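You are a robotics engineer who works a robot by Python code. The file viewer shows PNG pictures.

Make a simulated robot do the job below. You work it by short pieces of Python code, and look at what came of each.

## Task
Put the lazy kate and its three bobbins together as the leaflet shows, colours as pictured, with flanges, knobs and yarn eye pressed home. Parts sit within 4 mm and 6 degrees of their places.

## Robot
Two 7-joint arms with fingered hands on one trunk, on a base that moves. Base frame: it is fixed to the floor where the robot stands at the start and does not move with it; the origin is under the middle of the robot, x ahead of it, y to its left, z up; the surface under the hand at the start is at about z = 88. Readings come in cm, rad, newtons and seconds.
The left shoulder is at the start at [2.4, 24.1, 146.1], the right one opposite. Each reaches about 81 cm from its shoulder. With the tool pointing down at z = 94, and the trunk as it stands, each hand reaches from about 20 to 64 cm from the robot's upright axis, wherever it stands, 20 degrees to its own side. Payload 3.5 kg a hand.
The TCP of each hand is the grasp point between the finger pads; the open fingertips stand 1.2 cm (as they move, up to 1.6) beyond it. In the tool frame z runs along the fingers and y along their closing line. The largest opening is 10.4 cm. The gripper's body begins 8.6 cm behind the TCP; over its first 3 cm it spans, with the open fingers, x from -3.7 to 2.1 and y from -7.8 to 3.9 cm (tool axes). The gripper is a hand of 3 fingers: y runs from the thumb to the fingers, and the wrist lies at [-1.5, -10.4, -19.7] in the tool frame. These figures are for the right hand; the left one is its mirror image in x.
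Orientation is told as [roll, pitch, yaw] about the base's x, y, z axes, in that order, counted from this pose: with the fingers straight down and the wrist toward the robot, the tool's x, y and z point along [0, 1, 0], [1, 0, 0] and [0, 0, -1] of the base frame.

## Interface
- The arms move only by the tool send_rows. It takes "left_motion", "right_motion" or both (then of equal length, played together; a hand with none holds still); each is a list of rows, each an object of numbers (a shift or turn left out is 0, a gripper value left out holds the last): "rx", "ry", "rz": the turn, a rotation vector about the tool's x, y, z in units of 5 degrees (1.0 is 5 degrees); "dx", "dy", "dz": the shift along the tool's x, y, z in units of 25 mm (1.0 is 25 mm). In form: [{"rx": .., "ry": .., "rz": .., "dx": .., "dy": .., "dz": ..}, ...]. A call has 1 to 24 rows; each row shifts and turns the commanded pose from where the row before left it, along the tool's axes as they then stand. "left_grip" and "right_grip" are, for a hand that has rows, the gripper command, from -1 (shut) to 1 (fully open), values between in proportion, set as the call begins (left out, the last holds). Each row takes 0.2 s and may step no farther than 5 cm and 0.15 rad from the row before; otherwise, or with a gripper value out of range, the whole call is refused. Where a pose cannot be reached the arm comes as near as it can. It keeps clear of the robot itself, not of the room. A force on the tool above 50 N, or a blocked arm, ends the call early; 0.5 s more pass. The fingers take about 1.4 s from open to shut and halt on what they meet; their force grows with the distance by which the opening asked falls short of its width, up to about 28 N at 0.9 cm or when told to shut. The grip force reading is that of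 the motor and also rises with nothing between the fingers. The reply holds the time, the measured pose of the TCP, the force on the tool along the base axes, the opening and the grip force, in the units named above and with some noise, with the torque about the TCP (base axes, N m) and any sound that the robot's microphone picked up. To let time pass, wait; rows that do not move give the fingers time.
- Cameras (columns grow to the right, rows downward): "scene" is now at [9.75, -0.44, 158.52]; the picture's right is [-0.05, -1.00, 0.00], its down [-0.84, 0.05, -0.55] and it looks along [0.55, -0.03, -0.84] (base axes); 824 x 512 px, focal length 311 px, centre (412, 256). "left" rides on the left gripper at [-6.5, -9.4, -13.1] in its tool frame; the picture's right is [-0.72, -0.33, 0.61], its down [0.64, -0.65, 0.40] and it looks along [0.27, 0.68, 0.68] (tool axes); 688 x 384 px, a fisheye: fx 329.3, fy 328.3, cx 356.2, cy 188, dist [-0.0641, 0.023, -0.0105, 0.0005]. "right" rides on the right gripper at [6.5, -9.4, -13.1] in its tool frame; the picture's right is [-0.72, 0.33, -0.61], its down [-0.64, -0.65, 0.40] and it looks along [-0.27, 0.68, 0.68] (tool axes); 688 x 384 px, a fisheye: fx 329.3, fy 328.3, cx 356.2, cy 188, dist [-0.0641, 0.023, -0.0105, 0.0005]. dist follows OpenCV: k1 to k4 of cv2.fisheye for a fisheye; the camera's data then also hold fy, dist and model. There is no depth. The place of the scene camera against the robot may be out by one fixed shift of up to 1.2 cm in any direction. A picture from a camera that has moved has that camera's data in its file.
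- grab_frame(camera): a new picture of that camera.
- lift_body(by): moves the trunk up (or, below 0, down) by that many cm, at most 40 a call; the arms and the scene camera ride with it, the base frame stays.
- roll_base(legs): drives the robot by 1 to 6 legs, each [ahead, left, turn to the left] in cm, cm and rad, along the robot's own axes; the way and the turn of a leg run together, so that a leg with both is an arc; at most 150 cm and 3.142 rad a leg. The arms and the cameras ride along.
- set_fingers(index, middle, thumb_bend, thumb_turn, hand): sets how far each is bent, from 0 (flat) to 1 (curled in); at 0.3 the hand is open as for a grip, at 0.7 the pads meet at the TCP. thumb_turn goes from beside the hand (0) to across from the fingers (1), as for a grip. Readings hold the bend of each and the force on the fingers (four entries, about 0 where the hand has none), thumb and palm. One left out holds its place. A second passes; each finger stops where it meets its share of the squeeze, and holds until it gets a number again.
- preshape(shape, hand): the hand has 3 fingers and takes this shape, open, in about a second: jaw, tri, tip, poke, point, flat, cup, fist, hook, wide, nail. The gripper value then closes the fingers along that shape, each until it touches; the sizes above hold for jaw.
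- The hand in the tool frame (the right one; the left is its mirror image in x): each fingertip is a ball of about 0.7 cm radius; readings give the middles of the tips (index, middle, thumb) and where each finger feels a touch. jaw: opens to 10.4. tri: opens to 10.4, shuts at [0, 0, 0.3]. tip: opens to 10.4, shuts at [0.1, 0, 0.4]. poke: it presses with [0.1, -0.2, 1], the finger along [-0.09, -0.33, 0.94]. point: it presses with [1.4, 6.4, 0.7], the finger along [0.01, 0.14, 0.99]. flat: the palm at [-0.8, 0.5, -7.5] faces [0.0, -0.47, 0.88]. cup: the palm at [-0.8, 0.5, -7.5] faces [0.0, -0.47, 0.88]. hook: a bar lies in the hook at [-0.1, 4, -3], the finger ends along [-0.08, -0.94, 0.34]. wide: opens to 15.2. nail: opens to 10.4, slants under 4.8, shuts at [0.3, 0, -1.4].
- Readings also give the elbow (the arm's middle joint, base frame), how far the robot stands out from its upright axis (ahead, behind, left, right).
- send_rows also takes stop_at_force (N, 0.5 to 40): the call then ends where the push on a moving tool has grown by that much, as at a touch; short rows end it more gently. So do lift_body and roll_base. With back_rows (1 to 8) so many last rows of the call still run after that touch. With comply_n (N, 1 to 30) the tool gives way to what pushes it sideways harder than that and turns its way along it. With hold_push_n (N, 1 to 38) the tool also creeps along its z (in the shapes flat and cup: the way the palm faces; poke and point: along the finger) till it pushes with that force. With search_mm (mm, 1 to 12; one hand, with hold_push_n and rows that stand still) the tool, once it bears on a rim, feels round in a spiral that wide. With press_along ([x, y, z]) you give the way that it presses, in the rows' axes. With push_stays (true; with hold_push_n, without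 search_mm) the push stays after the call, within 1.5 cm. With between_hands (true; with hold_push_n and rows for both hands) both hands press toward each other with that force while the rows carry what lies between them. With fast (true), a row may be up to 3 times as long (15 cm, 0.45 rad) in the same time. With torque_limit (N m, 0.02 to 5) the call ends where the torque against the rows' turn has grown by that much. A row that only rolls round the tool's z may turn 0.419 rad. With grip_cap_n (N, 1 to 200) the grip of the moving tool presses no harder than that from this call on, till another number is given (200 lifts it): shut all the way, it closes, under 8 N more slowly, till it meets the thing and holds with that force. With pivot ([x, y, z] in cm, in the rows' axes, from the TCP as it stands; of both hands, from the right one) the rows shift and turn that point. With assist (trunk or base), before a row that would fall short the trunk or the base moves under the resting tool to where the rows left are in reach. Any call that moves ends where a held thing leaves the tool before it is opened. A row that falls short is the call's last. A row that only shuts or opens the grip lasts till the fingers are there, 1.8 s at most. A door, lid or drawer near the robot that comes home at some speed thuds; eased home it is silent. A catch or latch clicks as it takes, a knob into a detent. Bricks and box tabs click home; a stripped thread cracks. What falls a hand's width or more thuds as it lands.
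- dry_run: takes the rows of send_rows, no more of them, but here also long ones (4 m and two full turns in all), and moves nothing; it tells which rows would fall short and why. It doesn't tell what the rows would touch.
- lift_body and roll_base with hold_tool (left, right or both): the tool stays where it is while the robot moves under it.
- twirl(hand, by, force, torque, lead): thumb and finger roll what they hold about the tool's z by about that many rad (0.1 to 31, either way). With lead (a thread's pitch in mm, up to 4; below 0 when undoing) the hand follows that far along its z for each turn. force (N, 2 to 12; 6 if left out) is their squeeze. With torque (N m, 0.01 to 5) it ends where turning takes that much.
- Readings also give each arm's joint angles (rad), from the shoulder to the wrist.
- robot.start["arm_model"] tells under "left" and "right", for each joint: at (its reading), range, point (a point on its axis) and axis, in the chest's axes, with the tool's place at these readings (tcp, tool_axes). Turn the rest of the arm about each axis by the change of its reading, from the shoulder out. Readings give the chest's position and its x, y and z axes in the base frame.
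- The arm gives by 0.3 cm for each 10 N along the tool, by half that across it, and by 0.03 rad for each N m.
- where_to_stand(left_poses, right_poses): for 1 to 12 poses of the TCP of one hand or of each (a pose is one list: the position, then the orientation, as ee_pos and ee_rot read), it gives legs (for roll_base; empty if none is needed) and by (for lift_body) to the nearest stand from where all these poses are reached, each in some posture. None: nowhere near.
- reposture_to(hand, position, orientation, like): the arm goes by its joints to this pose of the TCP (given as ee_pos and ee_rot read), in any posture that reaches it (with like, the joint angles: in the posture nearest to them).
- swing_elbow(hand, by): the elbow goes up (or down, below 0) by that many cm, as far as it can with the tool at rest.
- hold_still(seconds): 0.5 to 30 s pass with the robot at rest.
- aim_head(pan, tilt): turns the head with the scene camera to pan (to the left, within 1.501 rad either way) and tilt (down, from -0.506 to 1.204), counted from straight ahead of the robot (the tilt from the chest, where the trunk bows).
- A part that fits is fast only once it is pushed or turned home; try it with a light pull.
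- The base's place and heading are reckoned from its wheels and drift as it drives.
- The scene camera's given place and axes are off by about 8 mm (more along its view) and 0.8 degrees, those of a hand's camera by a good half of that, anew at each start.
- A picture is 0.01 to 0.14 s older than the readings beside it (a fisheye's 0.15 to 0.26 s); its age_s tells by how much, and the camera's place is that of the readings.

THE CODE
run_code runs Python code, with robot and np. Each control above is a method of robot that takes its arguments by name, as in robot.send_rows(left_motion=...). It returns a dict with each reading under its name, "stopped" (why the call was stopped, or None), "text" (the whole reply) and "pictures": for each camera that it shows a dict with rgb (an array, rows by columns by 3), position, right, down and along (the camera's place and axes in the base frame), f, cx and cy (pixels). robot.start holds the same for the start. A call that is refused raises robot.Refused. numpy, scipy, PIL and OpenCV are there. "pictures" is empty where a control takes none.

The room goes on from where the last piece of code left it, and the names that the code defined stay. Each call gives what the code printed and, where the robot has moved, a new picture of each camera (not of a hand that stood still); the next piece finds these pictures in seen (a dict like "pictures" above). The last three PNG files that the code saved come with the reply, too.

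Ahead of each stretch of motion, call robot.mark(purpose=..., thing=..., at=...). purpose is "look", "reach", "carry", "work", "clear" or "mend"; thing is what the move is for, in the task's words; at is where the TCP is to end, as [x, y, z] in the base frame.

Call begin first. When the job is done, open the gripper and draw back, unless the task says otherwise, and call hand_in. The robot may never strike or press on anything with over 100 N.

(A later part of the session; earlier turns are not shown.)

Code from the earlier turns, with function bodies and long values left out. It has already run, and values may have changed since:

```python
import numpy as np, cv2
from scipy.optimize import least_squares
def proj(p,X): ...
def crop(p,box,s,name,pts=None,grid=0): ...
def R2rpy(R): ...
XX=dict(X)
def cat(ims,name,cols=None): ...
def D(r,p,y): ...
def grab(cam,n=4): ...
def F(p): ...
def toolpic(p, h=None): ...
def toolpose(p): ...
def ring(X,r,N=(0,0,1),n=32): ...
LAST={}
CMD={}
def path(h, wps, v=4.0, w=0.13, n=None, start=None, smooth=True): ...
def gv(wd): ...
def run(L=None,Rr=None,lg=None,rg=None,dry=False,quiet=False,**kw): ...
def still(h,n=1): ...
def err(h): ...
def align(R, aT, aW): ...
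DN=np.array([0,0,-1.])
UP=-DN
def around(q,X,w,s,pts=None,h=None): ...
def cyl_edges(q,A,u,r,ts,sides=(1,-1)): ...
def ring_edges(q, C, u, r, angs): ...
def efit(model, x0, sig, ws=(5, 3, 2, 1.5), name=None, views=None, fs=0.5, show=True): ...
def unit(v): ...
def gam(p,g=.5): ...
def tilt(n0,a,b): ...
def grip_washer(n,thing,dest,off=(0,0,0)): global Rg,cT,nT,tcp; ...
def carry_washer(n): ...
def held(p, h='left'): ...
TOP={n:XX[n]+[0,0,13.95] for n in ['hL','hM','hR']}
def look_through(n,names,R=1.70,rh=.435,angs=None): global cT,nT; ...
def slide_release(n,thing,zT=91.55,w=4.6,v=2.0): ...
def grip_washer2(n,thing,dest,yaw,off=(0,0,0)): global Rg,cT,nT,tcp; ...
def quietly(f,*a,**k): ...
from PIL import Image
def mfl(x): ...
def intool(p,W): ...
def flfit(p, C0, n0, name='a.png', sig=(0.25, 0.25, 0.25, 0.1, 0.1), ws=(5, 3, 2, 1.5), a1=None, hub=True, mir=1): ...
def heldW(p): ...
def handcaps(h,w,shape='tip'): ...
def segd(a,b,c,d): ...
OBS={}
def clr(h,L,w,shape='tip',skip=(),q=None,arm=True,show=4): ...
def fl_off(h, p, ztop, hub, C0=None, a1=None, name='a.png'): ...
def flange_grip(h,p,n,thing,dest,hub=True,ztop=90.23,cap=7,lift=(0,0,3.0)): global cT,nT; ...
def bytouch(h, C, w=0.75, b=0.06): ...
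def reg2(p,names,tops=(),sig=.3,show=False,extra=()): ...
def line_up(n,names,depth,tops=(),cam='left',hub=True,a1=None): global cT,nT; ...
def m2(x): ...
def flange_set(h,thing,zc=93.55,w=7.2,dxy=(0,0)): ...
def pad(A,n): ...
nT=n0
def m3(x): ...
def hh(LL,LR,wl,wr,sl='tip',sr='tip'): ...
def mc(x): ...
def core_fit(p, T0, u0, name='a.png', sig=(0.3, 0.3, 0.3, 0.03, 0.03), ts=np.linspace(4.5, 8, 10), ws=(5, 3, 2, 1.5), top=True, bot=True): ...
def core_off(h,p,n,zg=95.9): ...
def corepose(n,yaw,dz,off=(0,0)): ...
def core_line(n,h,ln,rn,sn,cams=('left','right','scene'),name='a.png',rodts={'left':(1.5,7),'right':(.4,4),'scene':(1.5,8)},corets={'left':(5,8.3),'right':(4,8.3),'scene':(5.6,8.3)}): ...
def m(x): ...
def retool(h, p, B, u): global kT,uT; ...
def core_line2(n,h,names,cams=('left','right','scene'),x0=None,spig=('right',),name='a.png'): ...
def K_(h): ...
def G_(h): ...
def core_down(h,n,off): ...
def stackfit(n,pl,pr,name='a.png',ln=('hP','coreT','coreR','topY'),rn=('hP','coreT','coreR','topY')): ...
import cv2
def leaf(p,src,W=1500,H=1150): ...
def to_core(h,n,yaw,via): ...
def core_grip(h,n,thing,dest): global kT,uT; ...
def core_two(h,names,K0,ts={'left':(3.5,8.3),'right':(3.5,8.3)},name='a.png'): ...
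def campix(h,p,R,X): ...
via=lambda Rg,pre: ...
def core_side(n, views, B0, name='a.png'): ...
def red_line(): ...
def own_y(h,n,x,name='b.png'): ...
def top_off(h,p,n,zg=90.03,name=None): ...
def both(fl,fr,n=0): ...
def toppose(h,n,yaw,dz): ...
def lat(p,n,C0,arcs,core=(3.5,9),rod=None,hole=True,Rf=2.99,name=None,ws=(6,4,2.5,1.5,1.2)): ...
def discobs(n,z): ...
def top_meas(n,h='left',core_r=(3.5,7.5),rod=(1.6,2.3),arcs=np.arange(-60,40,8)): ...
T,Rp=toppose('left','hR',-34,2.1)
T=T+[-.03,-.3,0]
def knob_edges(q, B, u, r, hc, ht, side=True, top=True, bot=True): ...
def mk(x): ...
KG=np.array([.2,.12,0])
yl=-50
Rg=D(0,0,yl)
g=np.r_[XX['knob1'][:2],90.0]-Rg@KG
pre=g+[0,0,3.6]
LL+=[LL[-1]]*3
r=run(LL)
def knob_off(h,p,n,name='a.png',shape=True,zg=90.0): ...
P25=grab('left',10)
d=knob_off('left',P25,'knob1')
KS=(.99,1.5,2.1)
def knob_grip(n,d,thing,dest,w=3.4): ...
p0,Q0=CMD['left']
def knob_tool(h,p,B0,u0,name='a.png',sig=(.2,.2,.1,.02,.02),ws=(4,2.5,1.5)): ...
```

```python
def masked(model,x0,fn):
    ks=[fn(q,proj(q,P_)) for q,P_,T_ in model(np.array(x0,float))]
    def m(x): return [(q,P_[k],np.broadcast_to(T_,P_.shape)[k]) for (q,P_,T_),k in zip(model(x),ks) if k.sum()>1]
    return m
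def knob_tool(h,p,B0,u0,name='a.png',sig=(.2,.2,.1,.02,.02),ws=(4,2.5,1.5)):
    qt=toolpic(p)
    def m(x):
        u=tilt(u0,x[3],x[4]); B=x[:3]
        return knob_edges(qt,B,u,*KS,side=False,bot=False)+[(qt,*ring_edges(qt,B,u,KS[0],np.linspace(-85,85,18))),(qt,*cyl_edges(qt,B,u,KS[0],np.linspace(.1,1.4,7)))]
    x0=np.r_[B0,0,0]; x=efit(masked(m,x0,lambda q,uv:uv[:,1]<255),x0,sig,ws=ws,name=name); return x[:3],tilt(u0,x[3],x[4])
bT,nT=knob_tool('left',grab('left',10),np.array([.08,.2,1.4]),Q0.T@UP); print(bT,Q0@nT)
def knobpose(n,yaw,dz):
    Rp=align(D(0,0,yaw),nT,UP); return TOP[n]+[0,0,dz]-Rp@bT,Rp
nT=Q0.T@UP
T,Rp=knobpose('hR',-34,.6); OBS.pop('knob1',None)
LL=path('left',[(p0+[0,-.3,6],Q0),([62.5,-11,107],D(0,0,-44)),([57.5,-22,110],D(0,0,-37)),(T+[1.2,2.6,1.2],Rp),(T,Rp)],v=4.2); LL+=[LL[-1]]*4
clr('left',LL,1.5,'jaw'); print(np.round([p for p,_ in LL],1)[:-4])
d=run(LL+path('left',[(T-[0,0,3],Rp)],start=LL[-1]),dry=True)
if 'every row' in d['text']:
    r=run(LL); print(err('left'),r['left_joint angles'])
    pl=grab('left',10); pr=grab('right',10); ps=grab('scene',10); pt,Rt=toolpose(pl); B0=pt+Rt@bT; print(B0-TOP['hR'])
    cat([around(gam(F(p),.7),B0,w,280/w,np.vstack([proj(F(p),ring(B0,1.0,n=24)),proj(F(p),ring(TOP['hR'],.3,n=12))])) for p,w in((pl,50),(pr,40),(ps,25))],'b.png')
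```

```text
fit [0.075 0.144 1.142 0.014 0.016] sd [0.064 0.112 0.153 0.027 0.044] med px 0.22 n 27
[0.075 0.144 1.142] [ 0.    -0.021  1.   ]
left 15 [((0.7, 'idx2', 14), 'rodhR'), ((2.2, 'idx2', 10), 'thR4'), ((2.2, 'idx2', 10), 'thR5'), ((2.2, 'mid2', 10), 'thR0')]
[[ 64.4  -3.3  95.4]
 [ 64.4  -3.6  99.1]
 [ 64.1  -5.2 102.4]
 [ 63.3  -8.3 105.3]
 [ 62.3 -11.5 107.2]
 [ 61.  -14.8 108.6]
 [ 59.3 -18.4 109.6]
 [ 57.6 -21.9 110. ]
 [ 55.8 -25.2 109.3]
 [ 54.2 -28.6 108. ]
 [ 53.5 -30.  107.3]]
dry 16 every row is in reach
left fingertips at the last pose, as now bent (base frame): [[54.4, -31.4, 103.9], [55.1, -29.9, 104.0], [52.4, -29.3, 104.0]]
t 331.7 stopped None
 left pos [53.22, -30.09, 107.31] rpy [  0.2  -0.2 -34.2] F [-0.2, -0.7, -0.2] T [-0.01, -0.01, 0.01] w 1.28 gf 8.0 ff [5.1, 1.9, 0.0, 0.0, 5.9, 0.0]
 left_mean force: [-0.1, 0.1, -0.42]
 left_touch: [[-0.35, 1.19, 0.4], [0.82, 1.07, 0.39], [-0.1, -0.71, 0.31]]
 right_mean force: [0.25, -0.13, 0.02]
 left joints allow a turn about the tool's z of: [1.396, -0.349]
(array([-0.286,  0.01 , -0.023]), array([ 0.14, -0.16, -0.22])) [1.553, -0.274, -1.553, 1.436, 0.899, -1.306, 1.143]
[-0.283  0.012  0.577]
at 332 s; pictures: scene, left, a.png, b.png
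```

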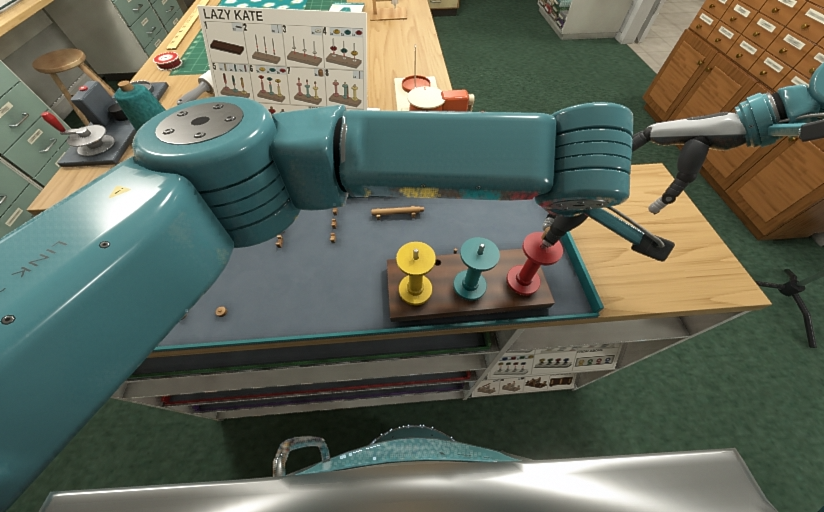

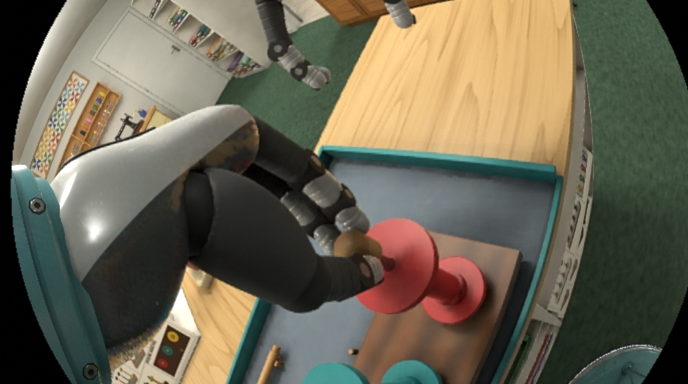

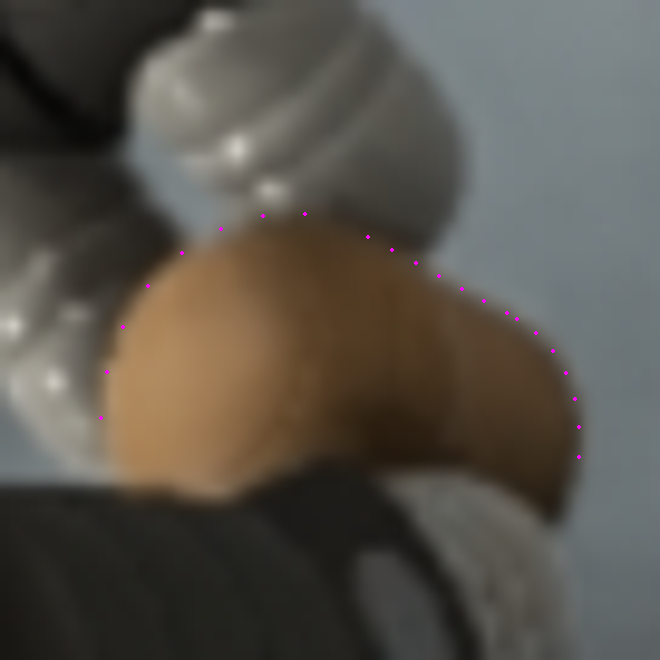

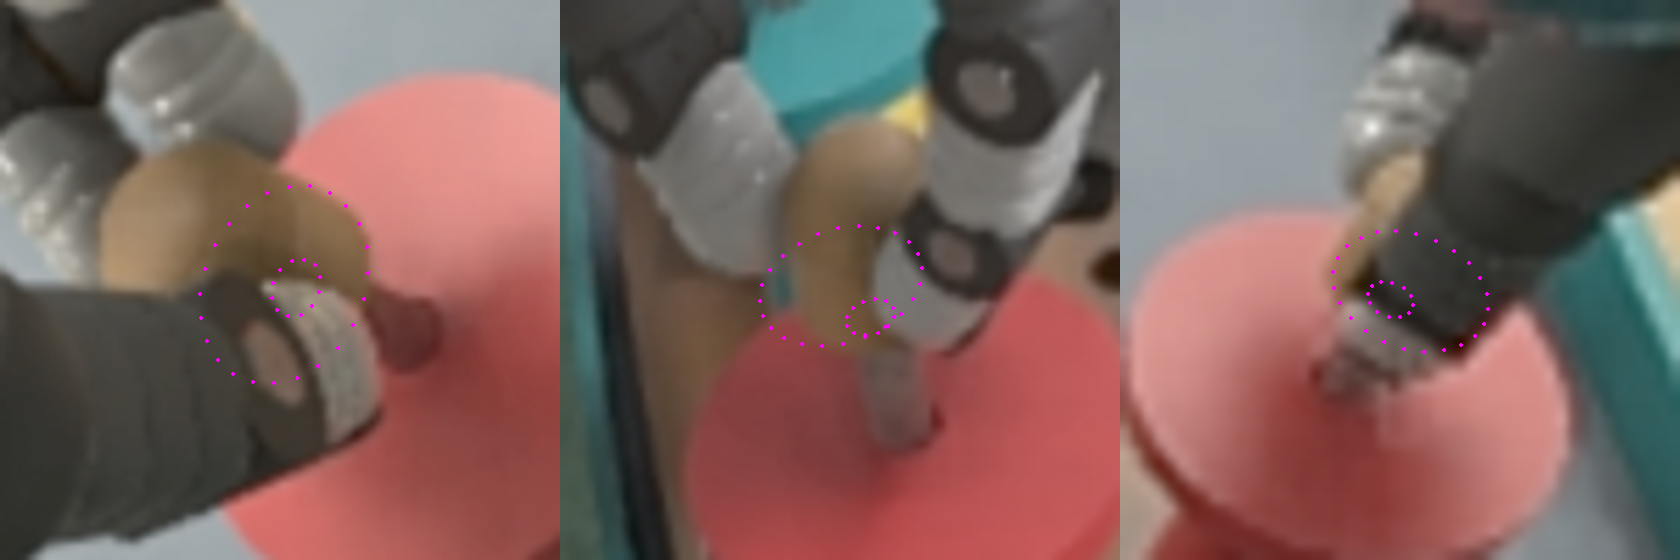

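```python
def touch_centre(h):
    T=np.array(LAST[h+'_touch']); s=least_squares(lambda c:np.linalg.norm(T[:,:2]-c,axis=1)-1.0,[.1,.2]); return s.x
print(touch_centre('left')); bT=np.array([.15,.27,1.33]); ZT=103.72
def knob_line(n,side=(-1,),name='a.png'):
    pl=grab('left',10); q=F(pl); pt,Rt=toolpose(pl); B=pt+Rt@bT
    def m(x):
        C=np.r_[TOP[n][:2]+x[:2],ZT+x[2]]; Cr=np.r_[TOP[n][:2]+x[:2]+x[3:5],ZT+x[2]]
        return [(q,*ring_edges(q,C,UP,2.99,np.arange(-130,130,8))),(q,*ring_edges(q,C,UP,.42,np.linspace(-70,70,7))),(q,*cyl_edges(q,Cr,UP,.35,np.linspace(.1,.7,4)))]
    x0=np.zeros(5); vis=lambda q,uv:(uv[:,0]>386)|(uv[:,1]<222)|(uv[:,1]>296)
    x=efit(masked(m,x0,vis),x0,[.3,.3,.08,.04,.04],ws=(5,3,2,1.5),name=name)
    o1=B-TOP[n]-np.r_[x[:2]+x[3:5],x[2]]; print('own view',o1)
    pr=grab('right',10); qr=F(pr); v=TOP[n]-qr['position']; nc=unit(np.array([-v[1],v[0],0]))
    def m2(x):
        Bk=B+x[0]*nc+[0,0,x[1]]; T=TOP[n]+x[2]*nc
        return knob_edges(qr,Bk,UP,*KS,side=False,bot=False)+[(qr,*cyl_edges(qr,Bk,UP,KS[0],np.linspace(.05,.6,4),sides=side)),(qr,*ring_edges(qr,Bk,UP,KS[0],np.linspace(-85,-25,6))),(qr,*cyl_edges(qr,T,DN,.35,np.linspace(.6,1.7,6)))]
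    x2=efit(m2,np.array([-.15,0,-.15]),[.3,.3,.3],ws=(4,2.5,1.5,1.2),name='b.png'); d=(B-TOP[n])@nc+x2[0]-x2[2]; print('side view',nc,d)
    return o1,nc,d
o1,nc,d=knob_line('hR')
```

```text
[0.142 0.299]
fit [-0.159 -0.017 -0.041  0.     0.   ] sd [0.024 0.008 0.041 0.04  0.04 ] med px 0.12 n 42
own view [0.023 0.021 0.431]
fit [-0.301 -0.025 -0.084] sd [0.021 0.028 0.016] med px 0.18 n 34
side view [-1.    -0.017  0.   ] -0.0798686325813122
at 332 s; pictures: a.png, b.png
```

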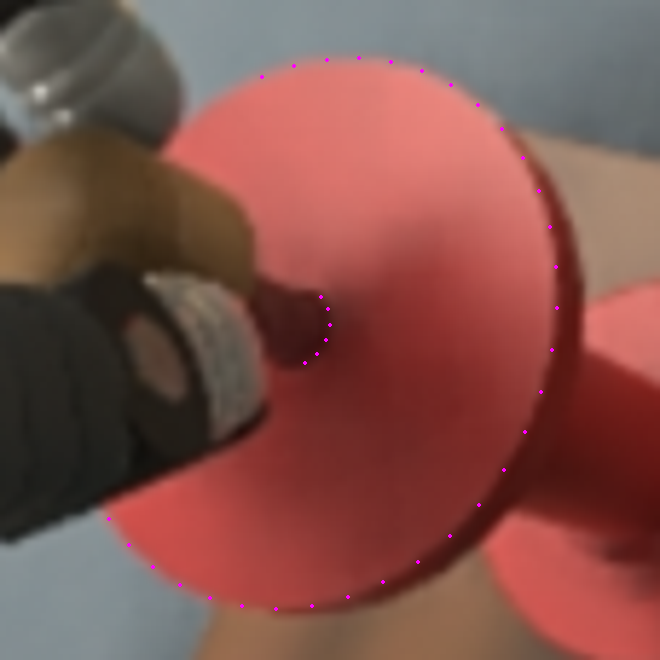

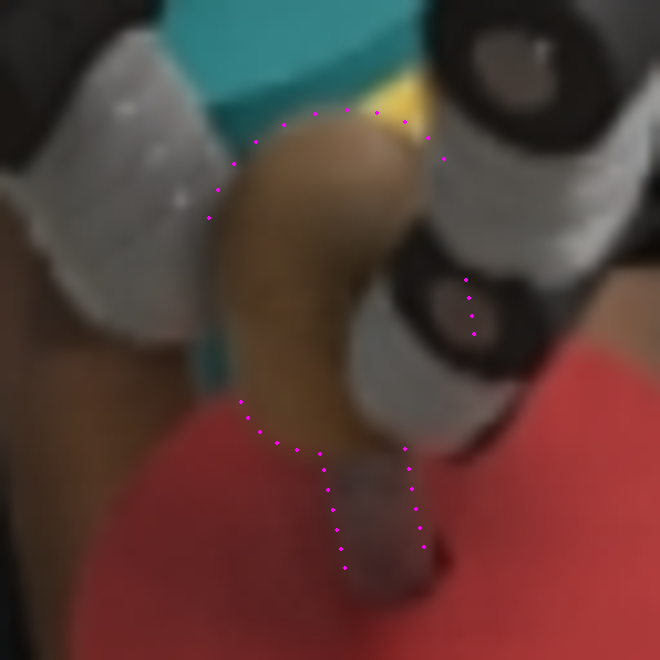

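```python
pc,Rc=CMD['left']; p1=pc+[-.09,-.02,-.1]
robot.mark(purpose='work',thing='first knob',at=list(pc-[0,0,1.6]))
r=run([(p1,Rc)]+path('left',[(p1-[0,0,2.3],Rc)],v=.33,start=(p1,Rc)),stop_at_force=3.0)
pt,Rt=toolpose(grab('left',1)); print(pt+Rt@bT-TOP['hR'])
around(gam(F(grab('right',10)),.7),TOP['hR'],40,9).save('a.png'); crop(gam(grab('left',10),.8),(300,190,450,320),5,'b.png')
```

```text
t 333.7 stopped stopped in row 7 (left hand): the force on the tool changed by as much as was asked; the commanded pose now lies on the row's line, as far along as the tool got
 left pos [53.42, -30.04, 105.81] rpy [  0.2  -0.2 -34.2] F [0.2, -0.5, -0.6] T [0.02, -0.04, -0.02] w 1.12 gf 9.9 ff [4.9, 2.7, 0.0, 0.0, 7.0, 0.0]
 left_touch: [[-0.35, 1.0, 0.32], [0.67, 1.11, 0.58], [-0.04, -0.7, 0.1]]
 left joints allow a turn about the tool's z of: [1.396, -0.349]
 heard: snap
 stopped in row 7 (left hand): the force on the tool changed by as much as was asked; the commanded pose now lies on the row's line, as far along as the tool got
[ 0.09  -0.015 -1.049]
at 334 s; pictures: scene, left, a.png, b.png
```

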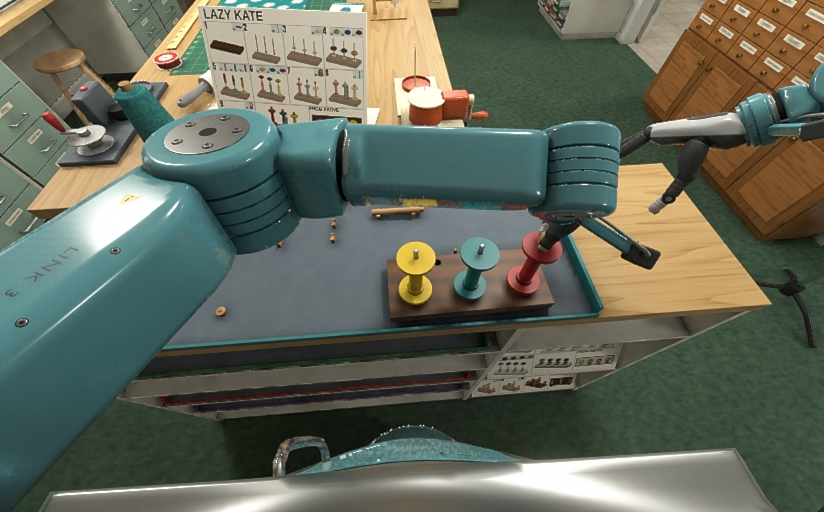

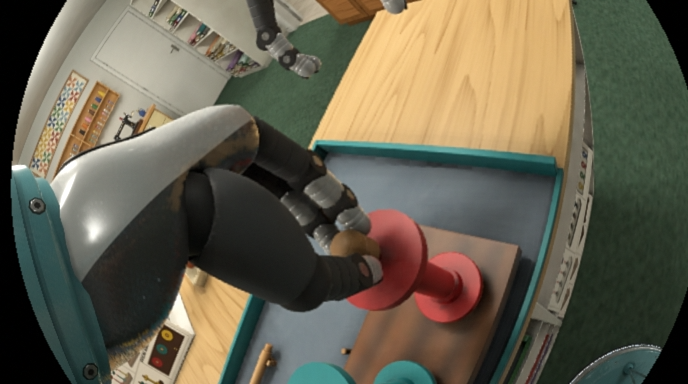

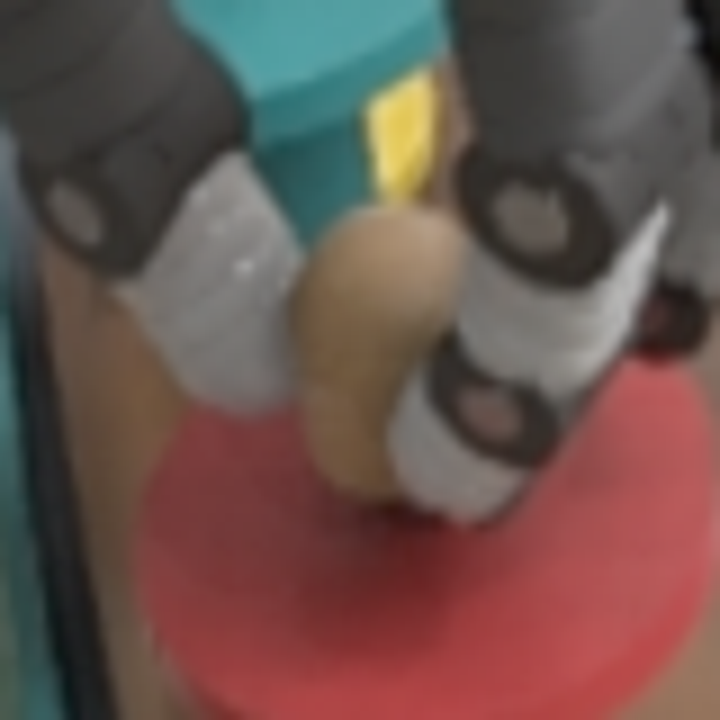

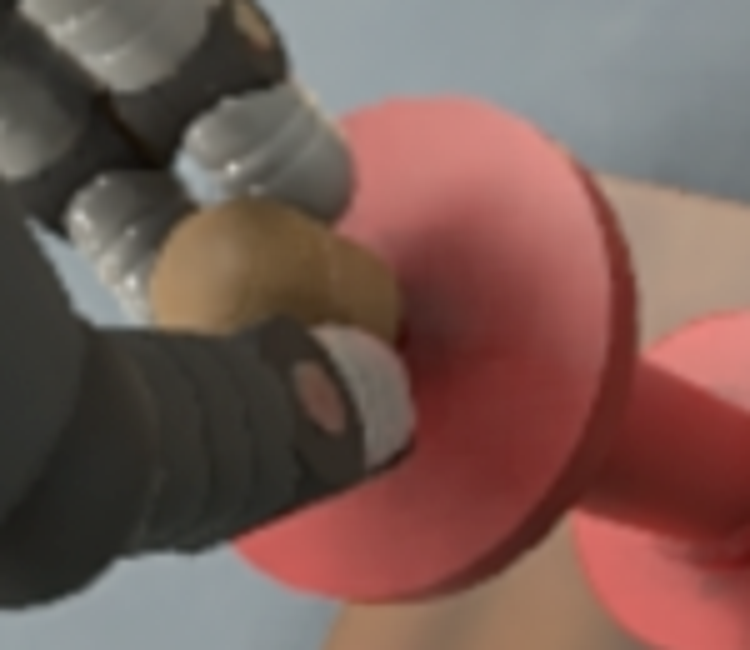

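```python
OBS['kR']=(TOP['hR']-[0,0,.3],TOP['hR']+[0,0,.3],1.0)
p0,Q0=CMD['left']; ps=grab('scene',10); qs=reg2(ps,['hP']) if False else F(ps)
for n in('knob2','knob3'):
    xk=efit(lambda x:knob_edges(qs,np.r_[x[0],x[1],88.67],UP,*KS),XX[n][:2],[.3,.3],ws=(3,2,1.5),name=None); print(n,xk-XX[n][:2])
for yl in(-15,0,-30):
    Rg=D(0,0,yl); g=np.r_[XX['knob2'][:2],90.0]-Rg@KG; pre=g+[0,0,3.6]
    LL=path('left',[(p0+[0,0,2.8],Q0),(p0+[.6,3.5,4.8],Q0),([55,-8,110],D(0,0,-28)),([55.6,27,100.5],Rg),(pre+[0,-1.2,2.4],Rg),(pre,Rg)],v=4.7); LL+=[LL[-1]]*3
    clr('left',LL[1:]+[(g,Rg)],3.4,'jaw',skip=('knob2',)); d,s=quietly(run,LL+[(g,Rg)],dry=True); print(yl,s[:200])
    if 'every row' in s: break
if 'every row' in s:
    robot.mark(purpose='clear',thing='first knob',at=list(p0+[.6,3.5,4.8]))
    r=run(still('left',1),lg=gv(3.4),quiet=True); print(r.get('left_touch'),r['left_gripper_width'])
    robot.mark(purpose='reach',thing='second knob',at=list(g))
    r=run(LL); print(err('left'),r['left_joint angles'])
    P26=grab('left',10); d=knob_off('left',P26,'knob2',shape=False)
```

```text
fit [56.082 38.488] sd [0.3 0.3] med px 0.00 n 2
knob2 [0. 0.]
fit [66.971 49.769] sd [0.3 0.3] med px 0.00 n 2
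knob3 [0. 0.]
left 21 [((3.6, 'idx2', 0), 'kR'), ((3.6, 'thb2', 1), 'rodhM'), ((3.6, 'thb2', 3), 'rodhL'), ((4.5, 'idx2', 0), 'rodhR')]
-15 dry 22 every row is in reach
left fingertips at the last pose, as now bent (base frame): [[56.6, 37.2, 89.7], [57.0, 39.0, 89.7], [54.2, 38.6, 89.8]]

None 3.17
t 339.3 stopped None
 left pos [55.57, 38.3, 93.75] rpy [ -0.2   0.5 -14.6] F [-0.1, -0.3, 0.9] T [-0.01, -0.01, 0.0] w 3.19 gf 0.1 ff [0.0, 0.0, 0.0, 0.0, 0.0, 0.0]
 left_mean force: [0.32, 0.16, -0.1]
 right_mean force: [0.22, 0.06, -0.22]
 left joints allow a turn about the tool's z of: [0.0, 0.0]
(array([-0.255, -0.043,  0.17 ]), array([-0.15,  0.48,  0.32])) [1.222, 1.459, -1.628, 1.672, 1.55, -0.468, -0.115]
fit [56.157 38.473  0.992  1.503  2.101] sd [0.014 0.011 0.006 0.011 0.01 ] med px 0.14 n 35
knob offset [ 0.331  0.027 -3.768]
at 339 s; pictures: scene, left, a.png
```

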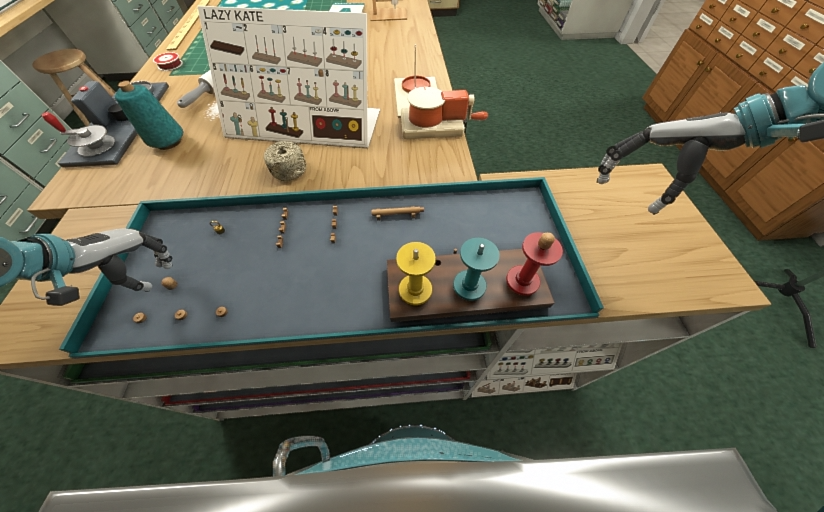

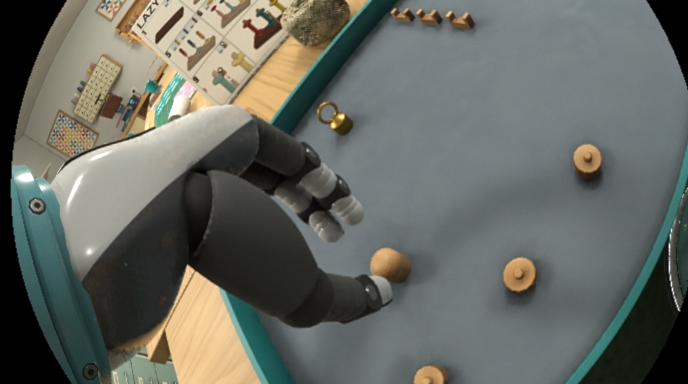

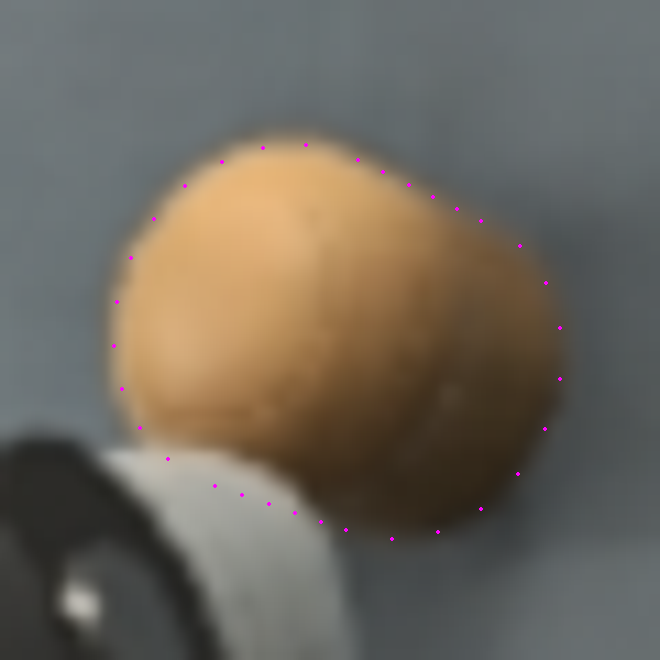

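```python
def knob_held():
    global bT,nT
    Q0=CMD['left'][1]; c=touch_centre('left'); b,n_=knob_tool('left',grab('left',10),np.r_[c,1.33],Q0.T@UP)
    d=b-np.array([-6.5,-9.4,-13.1]); s=((c-b[:2])@d[:2]+.5*(1.35-b[2])*d[2])/(d[:2]@d[:2]+.5*d[2]**2); bT=b+s*d; nT=Q0.T@UP; print('touch',c,'fit',b,'used',bT,Q0@n_)
ok=knob_grip('knob2',d,'second knob','hM')
if ok:
    knob_held(); OBS.pop('knob2',None); p0,Q0=CMD['left']
    T,Rp=knobpose('hM',-34,.62); T=T+[0,-.12,0]
    LL=path('left',[(p0+[0,-3,4.5],Q0),([55.5,14,107],D(0,0,-22)),([54.5,-7,109.8],D(0,0,-30)),(T+[.5,3.5,1.4],Rp),(T,Rp)],v=4.6); LL+=[LL[-1]]*4
    clr('left',LL,1.5,'jaw',skip=('rodhM',)); print(np.round([p for p,_ in LL],1)[7:-4])
    d=run(LL+path('left',[(T-[0,0,2],Rp)],start=LL[-1]),dry=True)
```

```text
None [[-1.02, 2.51, 1.22], [0.7, 2.2, 1.19], None] [55.7, 38.3, 89.82] 3.18
at 341 s; pictures: scene, left
```

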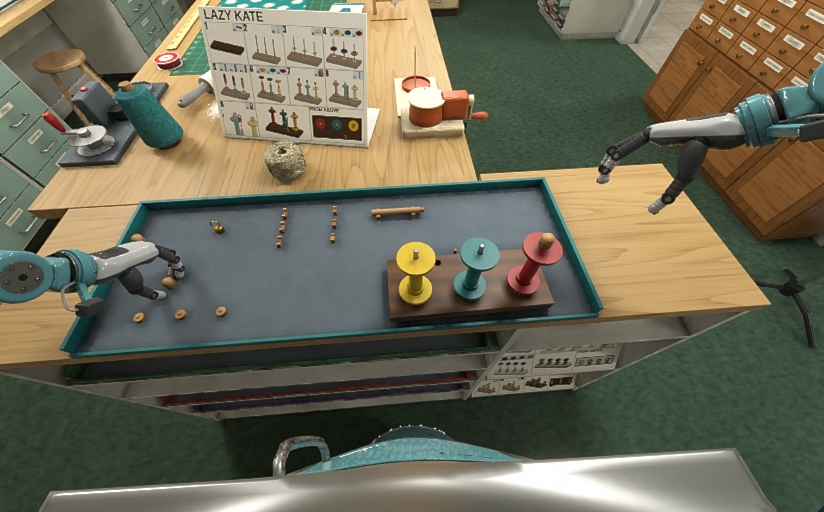

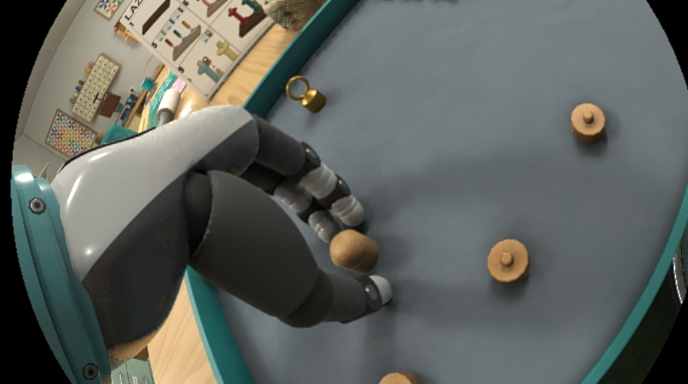

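```python
print(LAST['left_finger forces'],LAST['left_wrist_force'])
d=knob_off('left',grab('left',8),'knob2',shape=False)
pc,Rc=CMD['left']; tg=pc+np.r_[.8*d[:2],.27]
r=run([(tg,Rc)],quiet=True)
r=run(still('left',2),lg=-1,grip_cap_n=7.5); print(r['left_fingertips'])
if all(r.get('left_touch') or [0]) and r['left_finger forces'][4]>3:
    robot.mark(purpose='carry',thing='second knob',at=list(TOP['hM']))
    L=path('left',[(tg+[0,0,3.0],Rc)],v=1.0); r=run(L+[L[-1]],grip_cap_n=11,quiet=True); print(r['left_fingertips'],r.get('left_touch'),r['left_finger forces'])
    knob_held(); OBS.pop('knob2',None); p0,Q0=CMD['left']
    T,Rp=knobpose('hM',-34,.62); T=T+[0,-.12,0]
    LL=path('left',[(p0+[0,-3,4.5],Q0),([55.5,14,107],D(0,0,-22)),([54.5,-7,109.8],D(0,0,-30)),(T+[.5,3.5,1.4],Rp),(T,Rp)],v=4.6); LL+=[LL[-1]]*4
    clr('left',LL,1.5,'jaw',skip=('rodhM',)); print(np.round([p for p,_ in LL],1)[7:-4])
    d=run(LL+path('left',[(T-[0,0,2],Rp)],start=LL[-1]),dry=True)
```

```text
[0.6, 0.4, 0.1, 0.1, 0.1, 0.0] [0.2, 0.5, 1.1]
fit [56.169 38.537  0.993  1.503  2.103] sd [0.016 0.011 0.006 0.012 0.011] med px 0.17 n 37
knob offset [ 0.22  -0.004  0.063]
t 343.1 stopped None
 left pos [55.9, 38.33, 90.06] rpy [ -0.2   0.3 -14.6] F [-0.9, 0.8, 0.2] T [-0.01, -0.01, 0.01] w 1.39 gf 5.0 ff [3.1, 2.7, 0.0, 0.0, 4.8, 0.0]
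 left_mean force: [0.18, -0.06, 0.15]
 left_touch: [[-0.29, 0.97, 0.28], [0.97, 0.89, 0.37], [0.06, -0.89, 0.16]]
 right_mean force: [-0.06, 0.04, -0.05]
 left joints allow a turn about the tool's z of: [0.0, 0.0]
[[-0.59, 1.49, 0.36], [1.09, 1.41, 0.41], [-0.04, -1.36, 0.27]]
[[-0.59, 1.28, 0.43], [1.13, 1.3, 0.45], [-0.09, -1.27, 0.36]] [[-0.36, 0.9, 0.29], [0.79, 0.86, 0.39], [0.14, -0.83, 0.21]] [3.8, 3.2, 0.0, 0.0, 6.5, 0.0]
fit [ 0.028  0.053  0.998 -0.086 -0.002] sd [0.067 0.116 0.147 0.029 0.02 ] med px 0.14 n 26
touch [0.19  0.109] fit [0.028 0.053 0.998] used [0.143 0.219 1.245] [0.021 0.083 0.996]
left 19 [((2.3, 'idx2', 14), 'thM4'), ((2.3, 'idx2', 14), 'thM5'), ((2.3, 'mid2', 14), 'thM0'), ((2.4, 'idx2', 14), 'thM3')]
[[ 55.3   8.6 108.1]
 [ 55.1   4.1 108.8]
 [ 54.9  -0.5 109.4]
 [ 54.6  -5.  109.8]
 [ 54.2  -9.5 109.7]
 [ 53.5 -14.  109.3]
 [ 52.9 -18.3 108.3]
 [ 52.6 -20.2 107.4]]
dry 20 every row is in reach
left fingertips at the last pose, as now bent (base frame): [[53.2, -21.5, 105.1], [54.2, -20.1, 105.1], [51.3, -19.6, 105.2]]
at 344 s; pictures: scene, left, a.png
```

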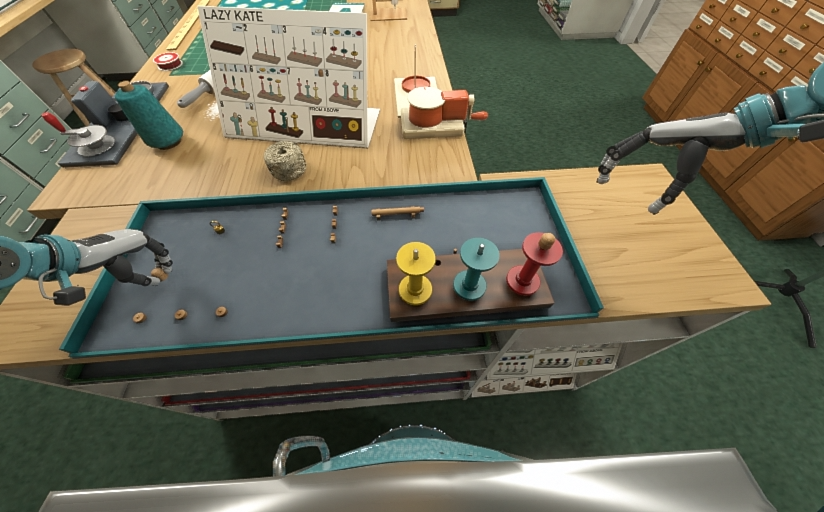

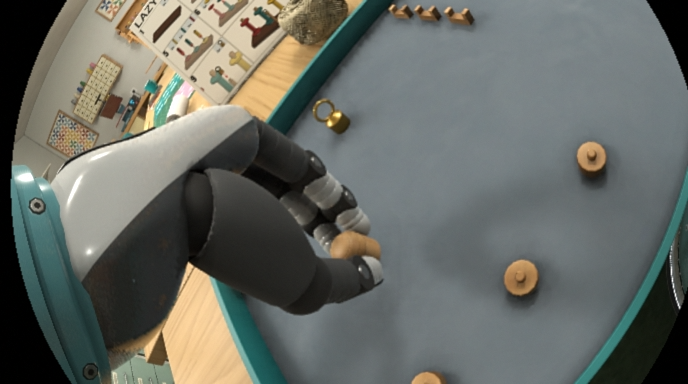

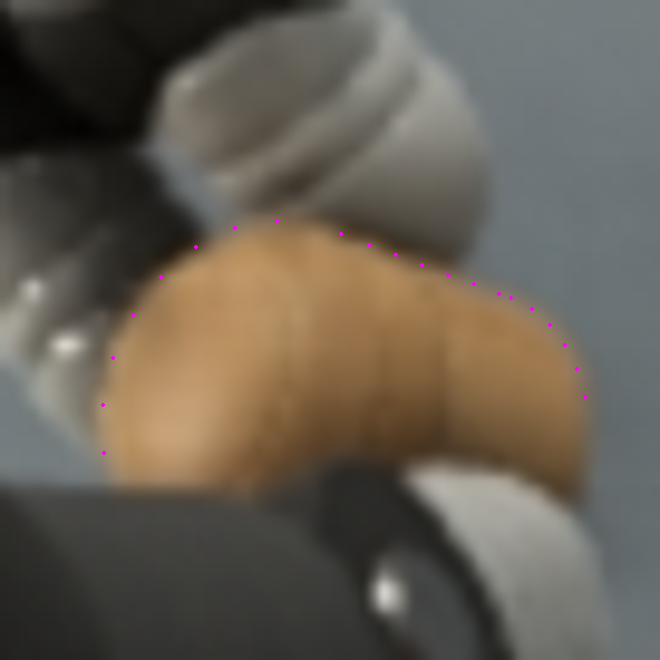

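```python
Q0=CMD['left'][1]; c=touch_centre('left'); b,n_=knob_tool('left',grab('left',14),np.array([.05,.1,1.1]),Q0.T@unit(np.array([.02,.08,1])),sig=(.2,.2,.1,.04,.04)); print(b,Q0@n_,c)
nT=n_; mid=b+1.0*n_; d_=mid-np.array([-6.5,-9.4,-13.1]); s=((c-mid[:2])@d_[:2]+.5*(.35-mid[2])*d_[2])/(d_[:2]@d_[:2]+.5*d_[2]**2); bT=b+s*d_; print(bT)
T,Rp=knobpose('hM',-34,.66); T=T+[0,-.12,0]; print(np.degrees(R2rpy(Rp)))
LL=path('left',[(p0+[0,-3,4.5],Q0),([55.5,14,107],D(0,0,-22)),([54.5,-7,109.8],Rp),(T+[.5,3.5,1.4],Rp),(T,Rp)],v=4.6); LL+=[LL[-1]]*4
d=run(LL+path('left',[(T-[0,0,2],Rp)],start=LL[-1]),dry=True)
if 'every row' in d['text']:
    r=run(LL); print(err('left'),r['left_joint angles'])
    pl=grab('left',10); pr=grab('right',10); ps=grab('scene',10); pt,Rt=toolpose(pl); B0=pt+Rt@bT; print(B0-TOP['hM'])
    cat([around(gam(F(p),.7),B0,w,280/w) for p,w in((pl,50),(pr,30),(ps,25))],'b.png')
```

```text
fit [ 0.038  0.08   1.034 -0.012  0.001] sd [0.047 0.079 0.106 0.027 0.034] med px 0.11 n 28
[0.038 0.08  1.034] [0.024 0.091 0.996] [0.19  0.109]
[0.12  0.197 1.195]
[  5.38    0.035 -33.998]
dry 20 every row is in reach
left fingertips at the last pose, as now bent (base frame): [[53.2, -21.6, 105.0], [54.2, -20.2, 105.2], [51.3, -19.7, 105.2]]
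t 348.2 stopped None
 left pos [52.51, -20.7, 107.5] rpy [  5.1   0.2 -33.9] F [-0.2, 0.9, 0.3] T [0.04, 0.0, -0.01] w 1.34 gf 7.3 ff [3.2, 3.4, 0.0, 0.1, 5.9, 0.0]
 left_mean force: [0.14, 0.01, -0.41]
 left_touch: [[-0.39, 0.94, 0.26], [0.91, 0.94, 0.33], [0.12, -0.78, 0.16]]
 right_mean force: [0.08, -0.33, 0.0]
 left joints allow a turn about the tool's z of: [2.094, -1.047]
(array([-0.039, -0.368, -0.065]), array([-0.11,  0.38,  0.13])) [1.58, -0.01, -1.578, 1.817, 0.88, -1.422, 1.211]
[-0.047 -0.49   0.593]
at 348 s; pictures: scene, left, a.png, b.png
```

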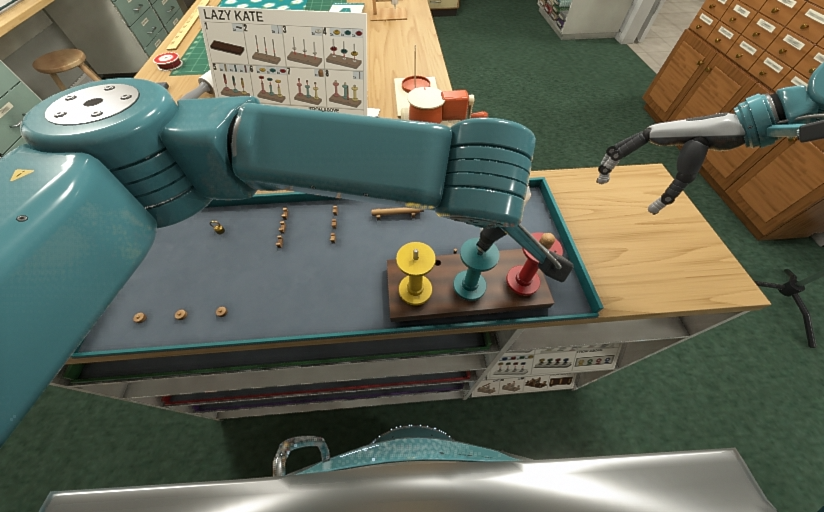

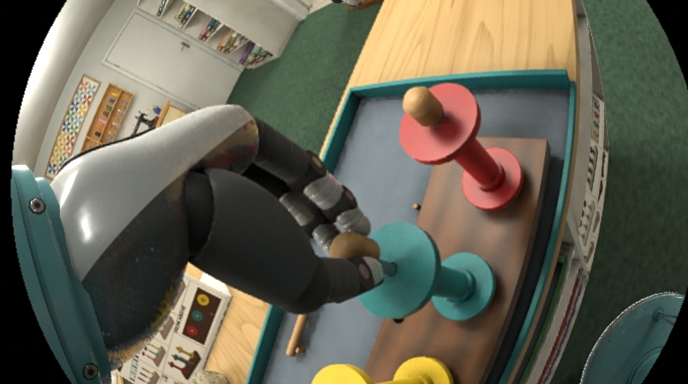

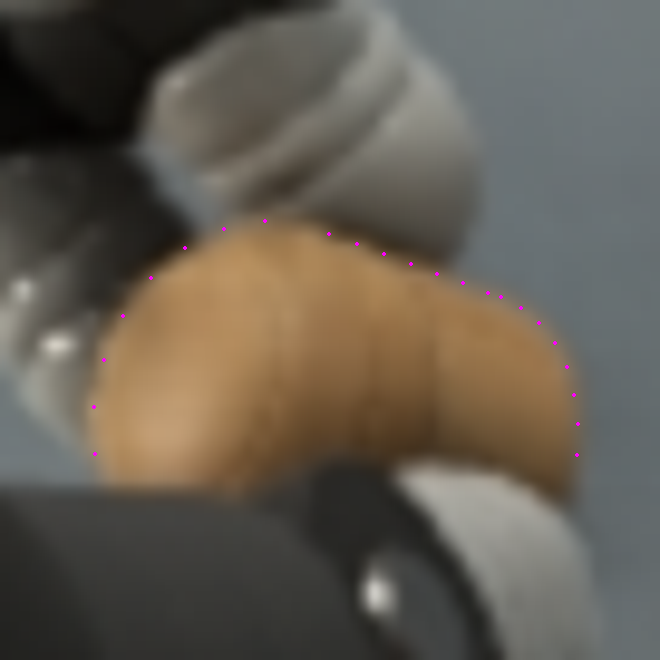

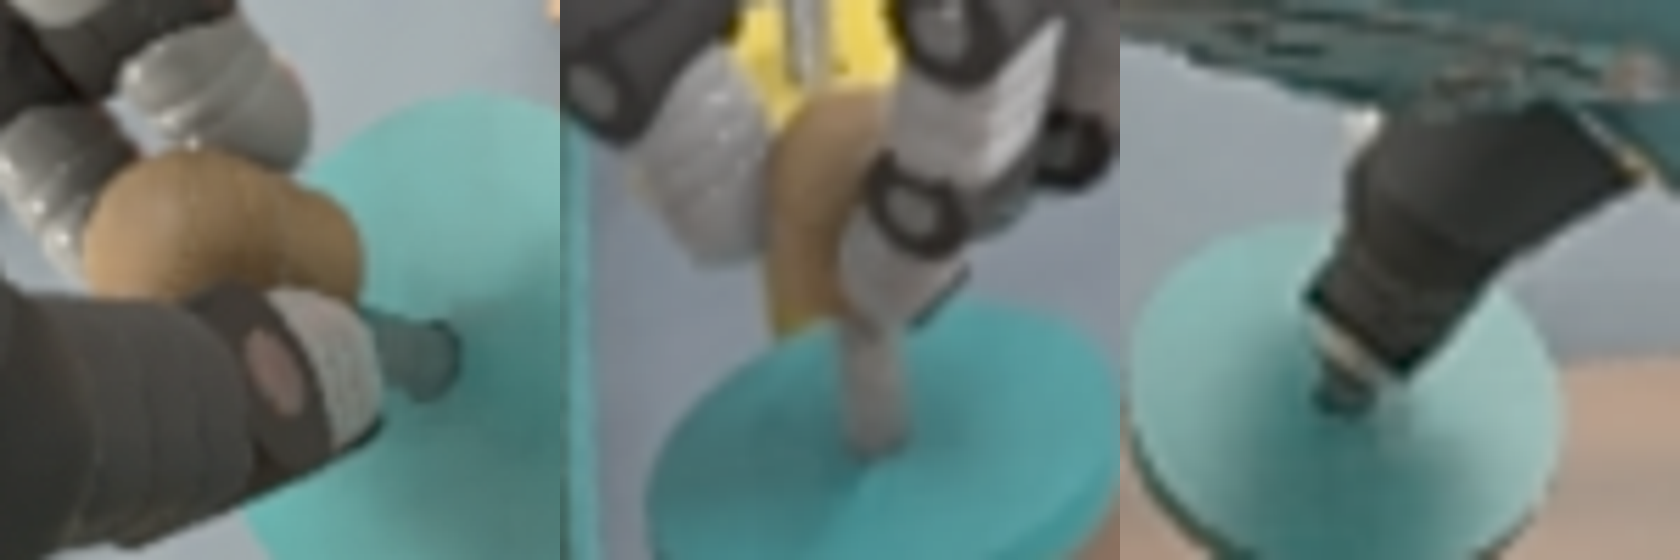

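```python
def knob_line(n,name='a.png'):
    pl=grab('left',12); q=F(pl); pt,Rt=toolpose(pl); B=pt+Rt@bT; N=Rt@nT
    def m(x):
        C=np.r_[TOP[n][:2]+x[:2],ZT+x[2]]; Cr=np.r_[TOP[n][:2]+x[:2]+x[3:5],ZT+x[2]]
        return [(q,*ring_edges(q,C,UP,2.99,np.arange(-130,130,8))),(q,*ring_edges(q,C,UP,.42,np.linspace(-70,70,7))),(q,*cyl_edges(q,Cr,UP,.35,np.linspace(.15,.9,5)))]
    x0=np.zeros(5); vis=lambda q,uv:(uv[:,0]>385)|(uv[:,1]<222)|(uv[:,1]>296)
    x=efit(masked(m,x0,vis),x0,[.3,.3,.08,.02,.05],ws=(5,3,2,1.5),name=name)
    o1=B-TOP[n]-np.r_[x[:2]+x[3:5],x[2]]; print('own view',o1)
    pr=grab('right',14); qr=F(pr); v=TOP[n]-qr['position']; nc=unit(np.array([-v[1],v[0],0]))
    def m2(x):
        Bk=B+x[0]*nc+[0,0,x[1]]; T=TOP[n]+x[2]*nc; u=unit(N+x[3]*nc); e=knob_edges(qr,Bk,u,*KS,side=False,bot=False)[0]
        k=proj(qr,m2.e0)[:,0]<proj(qr,B+1.5*N)[0]+3
        return [(qr,e[1][k],e[2][k]),(qr,*cyl_edges(qr,Bk,u,KS[0]-.03,np.linspace(.05,.6,5),sides=(1,))),(qr,*cyl_edges(qr,T,DN,.35,np.linspace(.7,1.7,6)))]
    m2.e0=knob_edges(qr,B,N,*KS,side=False,bot=False)[0][1]
    x2=efit(m2,np.array([-.15,0,-.15,0]),[.3,.3,.3,.04],ws=(3,2,1.5,1.2),name='b.png'); d=(B-TOP[n])@nc+x2[0]-x2[2]; print('side view x',d*nc[0],'tilt',x2[3]*nc[0])
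    return o1,d*nc[0]
o1,dx=knob_line('hM')
```

```text
fit [-0.136 -0.138 -0.082  0.001 -0.077] sd [0.028 0.01  0.046 0.02  0.039] med px 0.15 n 45
own view [ 0.088 -0.275  0.675]
fit [-0.031  0.118 -0.117 -0.158] sd [0.041 0.037 0.029 0.062] med px 0.22 n 28
side view x -0.1509010850254776 tilt 0.15794263936415714
at 348 s; pictures: a.png, b.png
```

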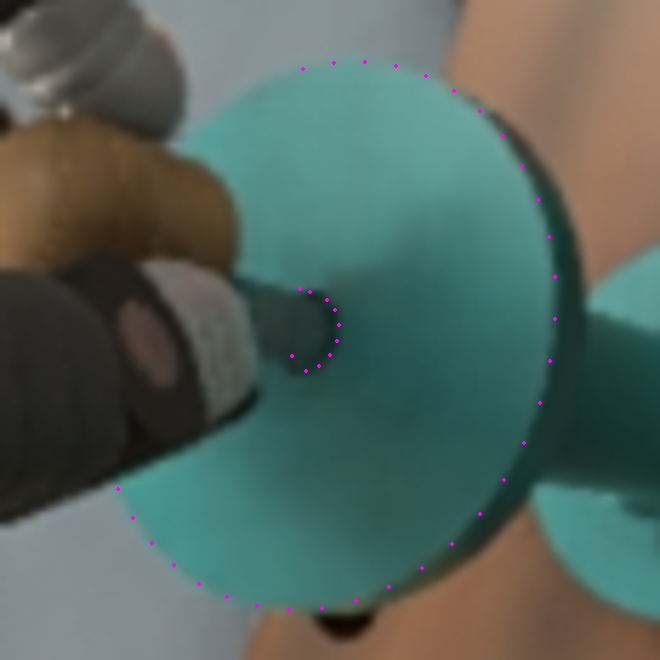

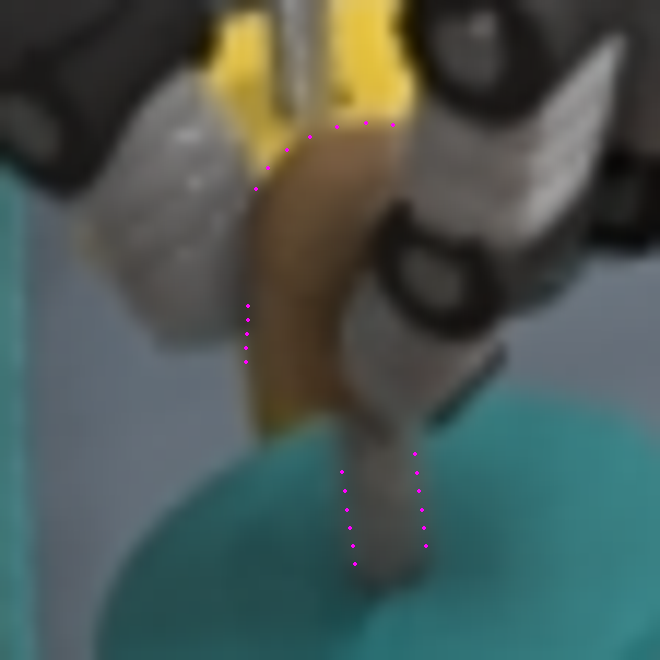

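```python
pr=grab('right',30); qr=F(pr); u,v=np.round(proj(qr,TOP['hM']+[0,0,.8])).astype(int)
im=pr['rgb'][v-22:v+22,u-22:u+22].astype(float)
def up(a,s=16): return cv2.resize(a.astype(np.float32),None,fx=s,fy=s,interpolation=cv2.INTER_CUBIC)
I=up(im); g_=np.clip(255*(np.clip(I,0,255)/255*2.2)**.8,0,255).astype(np.uint8)
ch=(I[...,1]-I[...,2])/(np.abs(I[...,0]-I[...,2])+6); ch=np.clip((ch-.2)/.7,0,1)*255
cat([Image.fromarray(g_),Image.fromarray(ch.astype(np.uint8)).convert('RGB')],'a.png')
b,n_=knob_tool('left',grab('left',14),bT,nT,name='b.png',sig=(.2,.2,.1,.04,.04)); print(b,CMD['left'][1]@n_,touch_centre('left'))
```

```text
fit [0.098 0.118 1.082 0.008 0.001] sd [0.064 0.108 0.147 0.026 0.033] med px 0.12 n 28
[0.098 0.118 1.082] [-0.004 -0.008  1.   ] [0.263 0.194]
at 348 s; pictures: a.png, b.png
```

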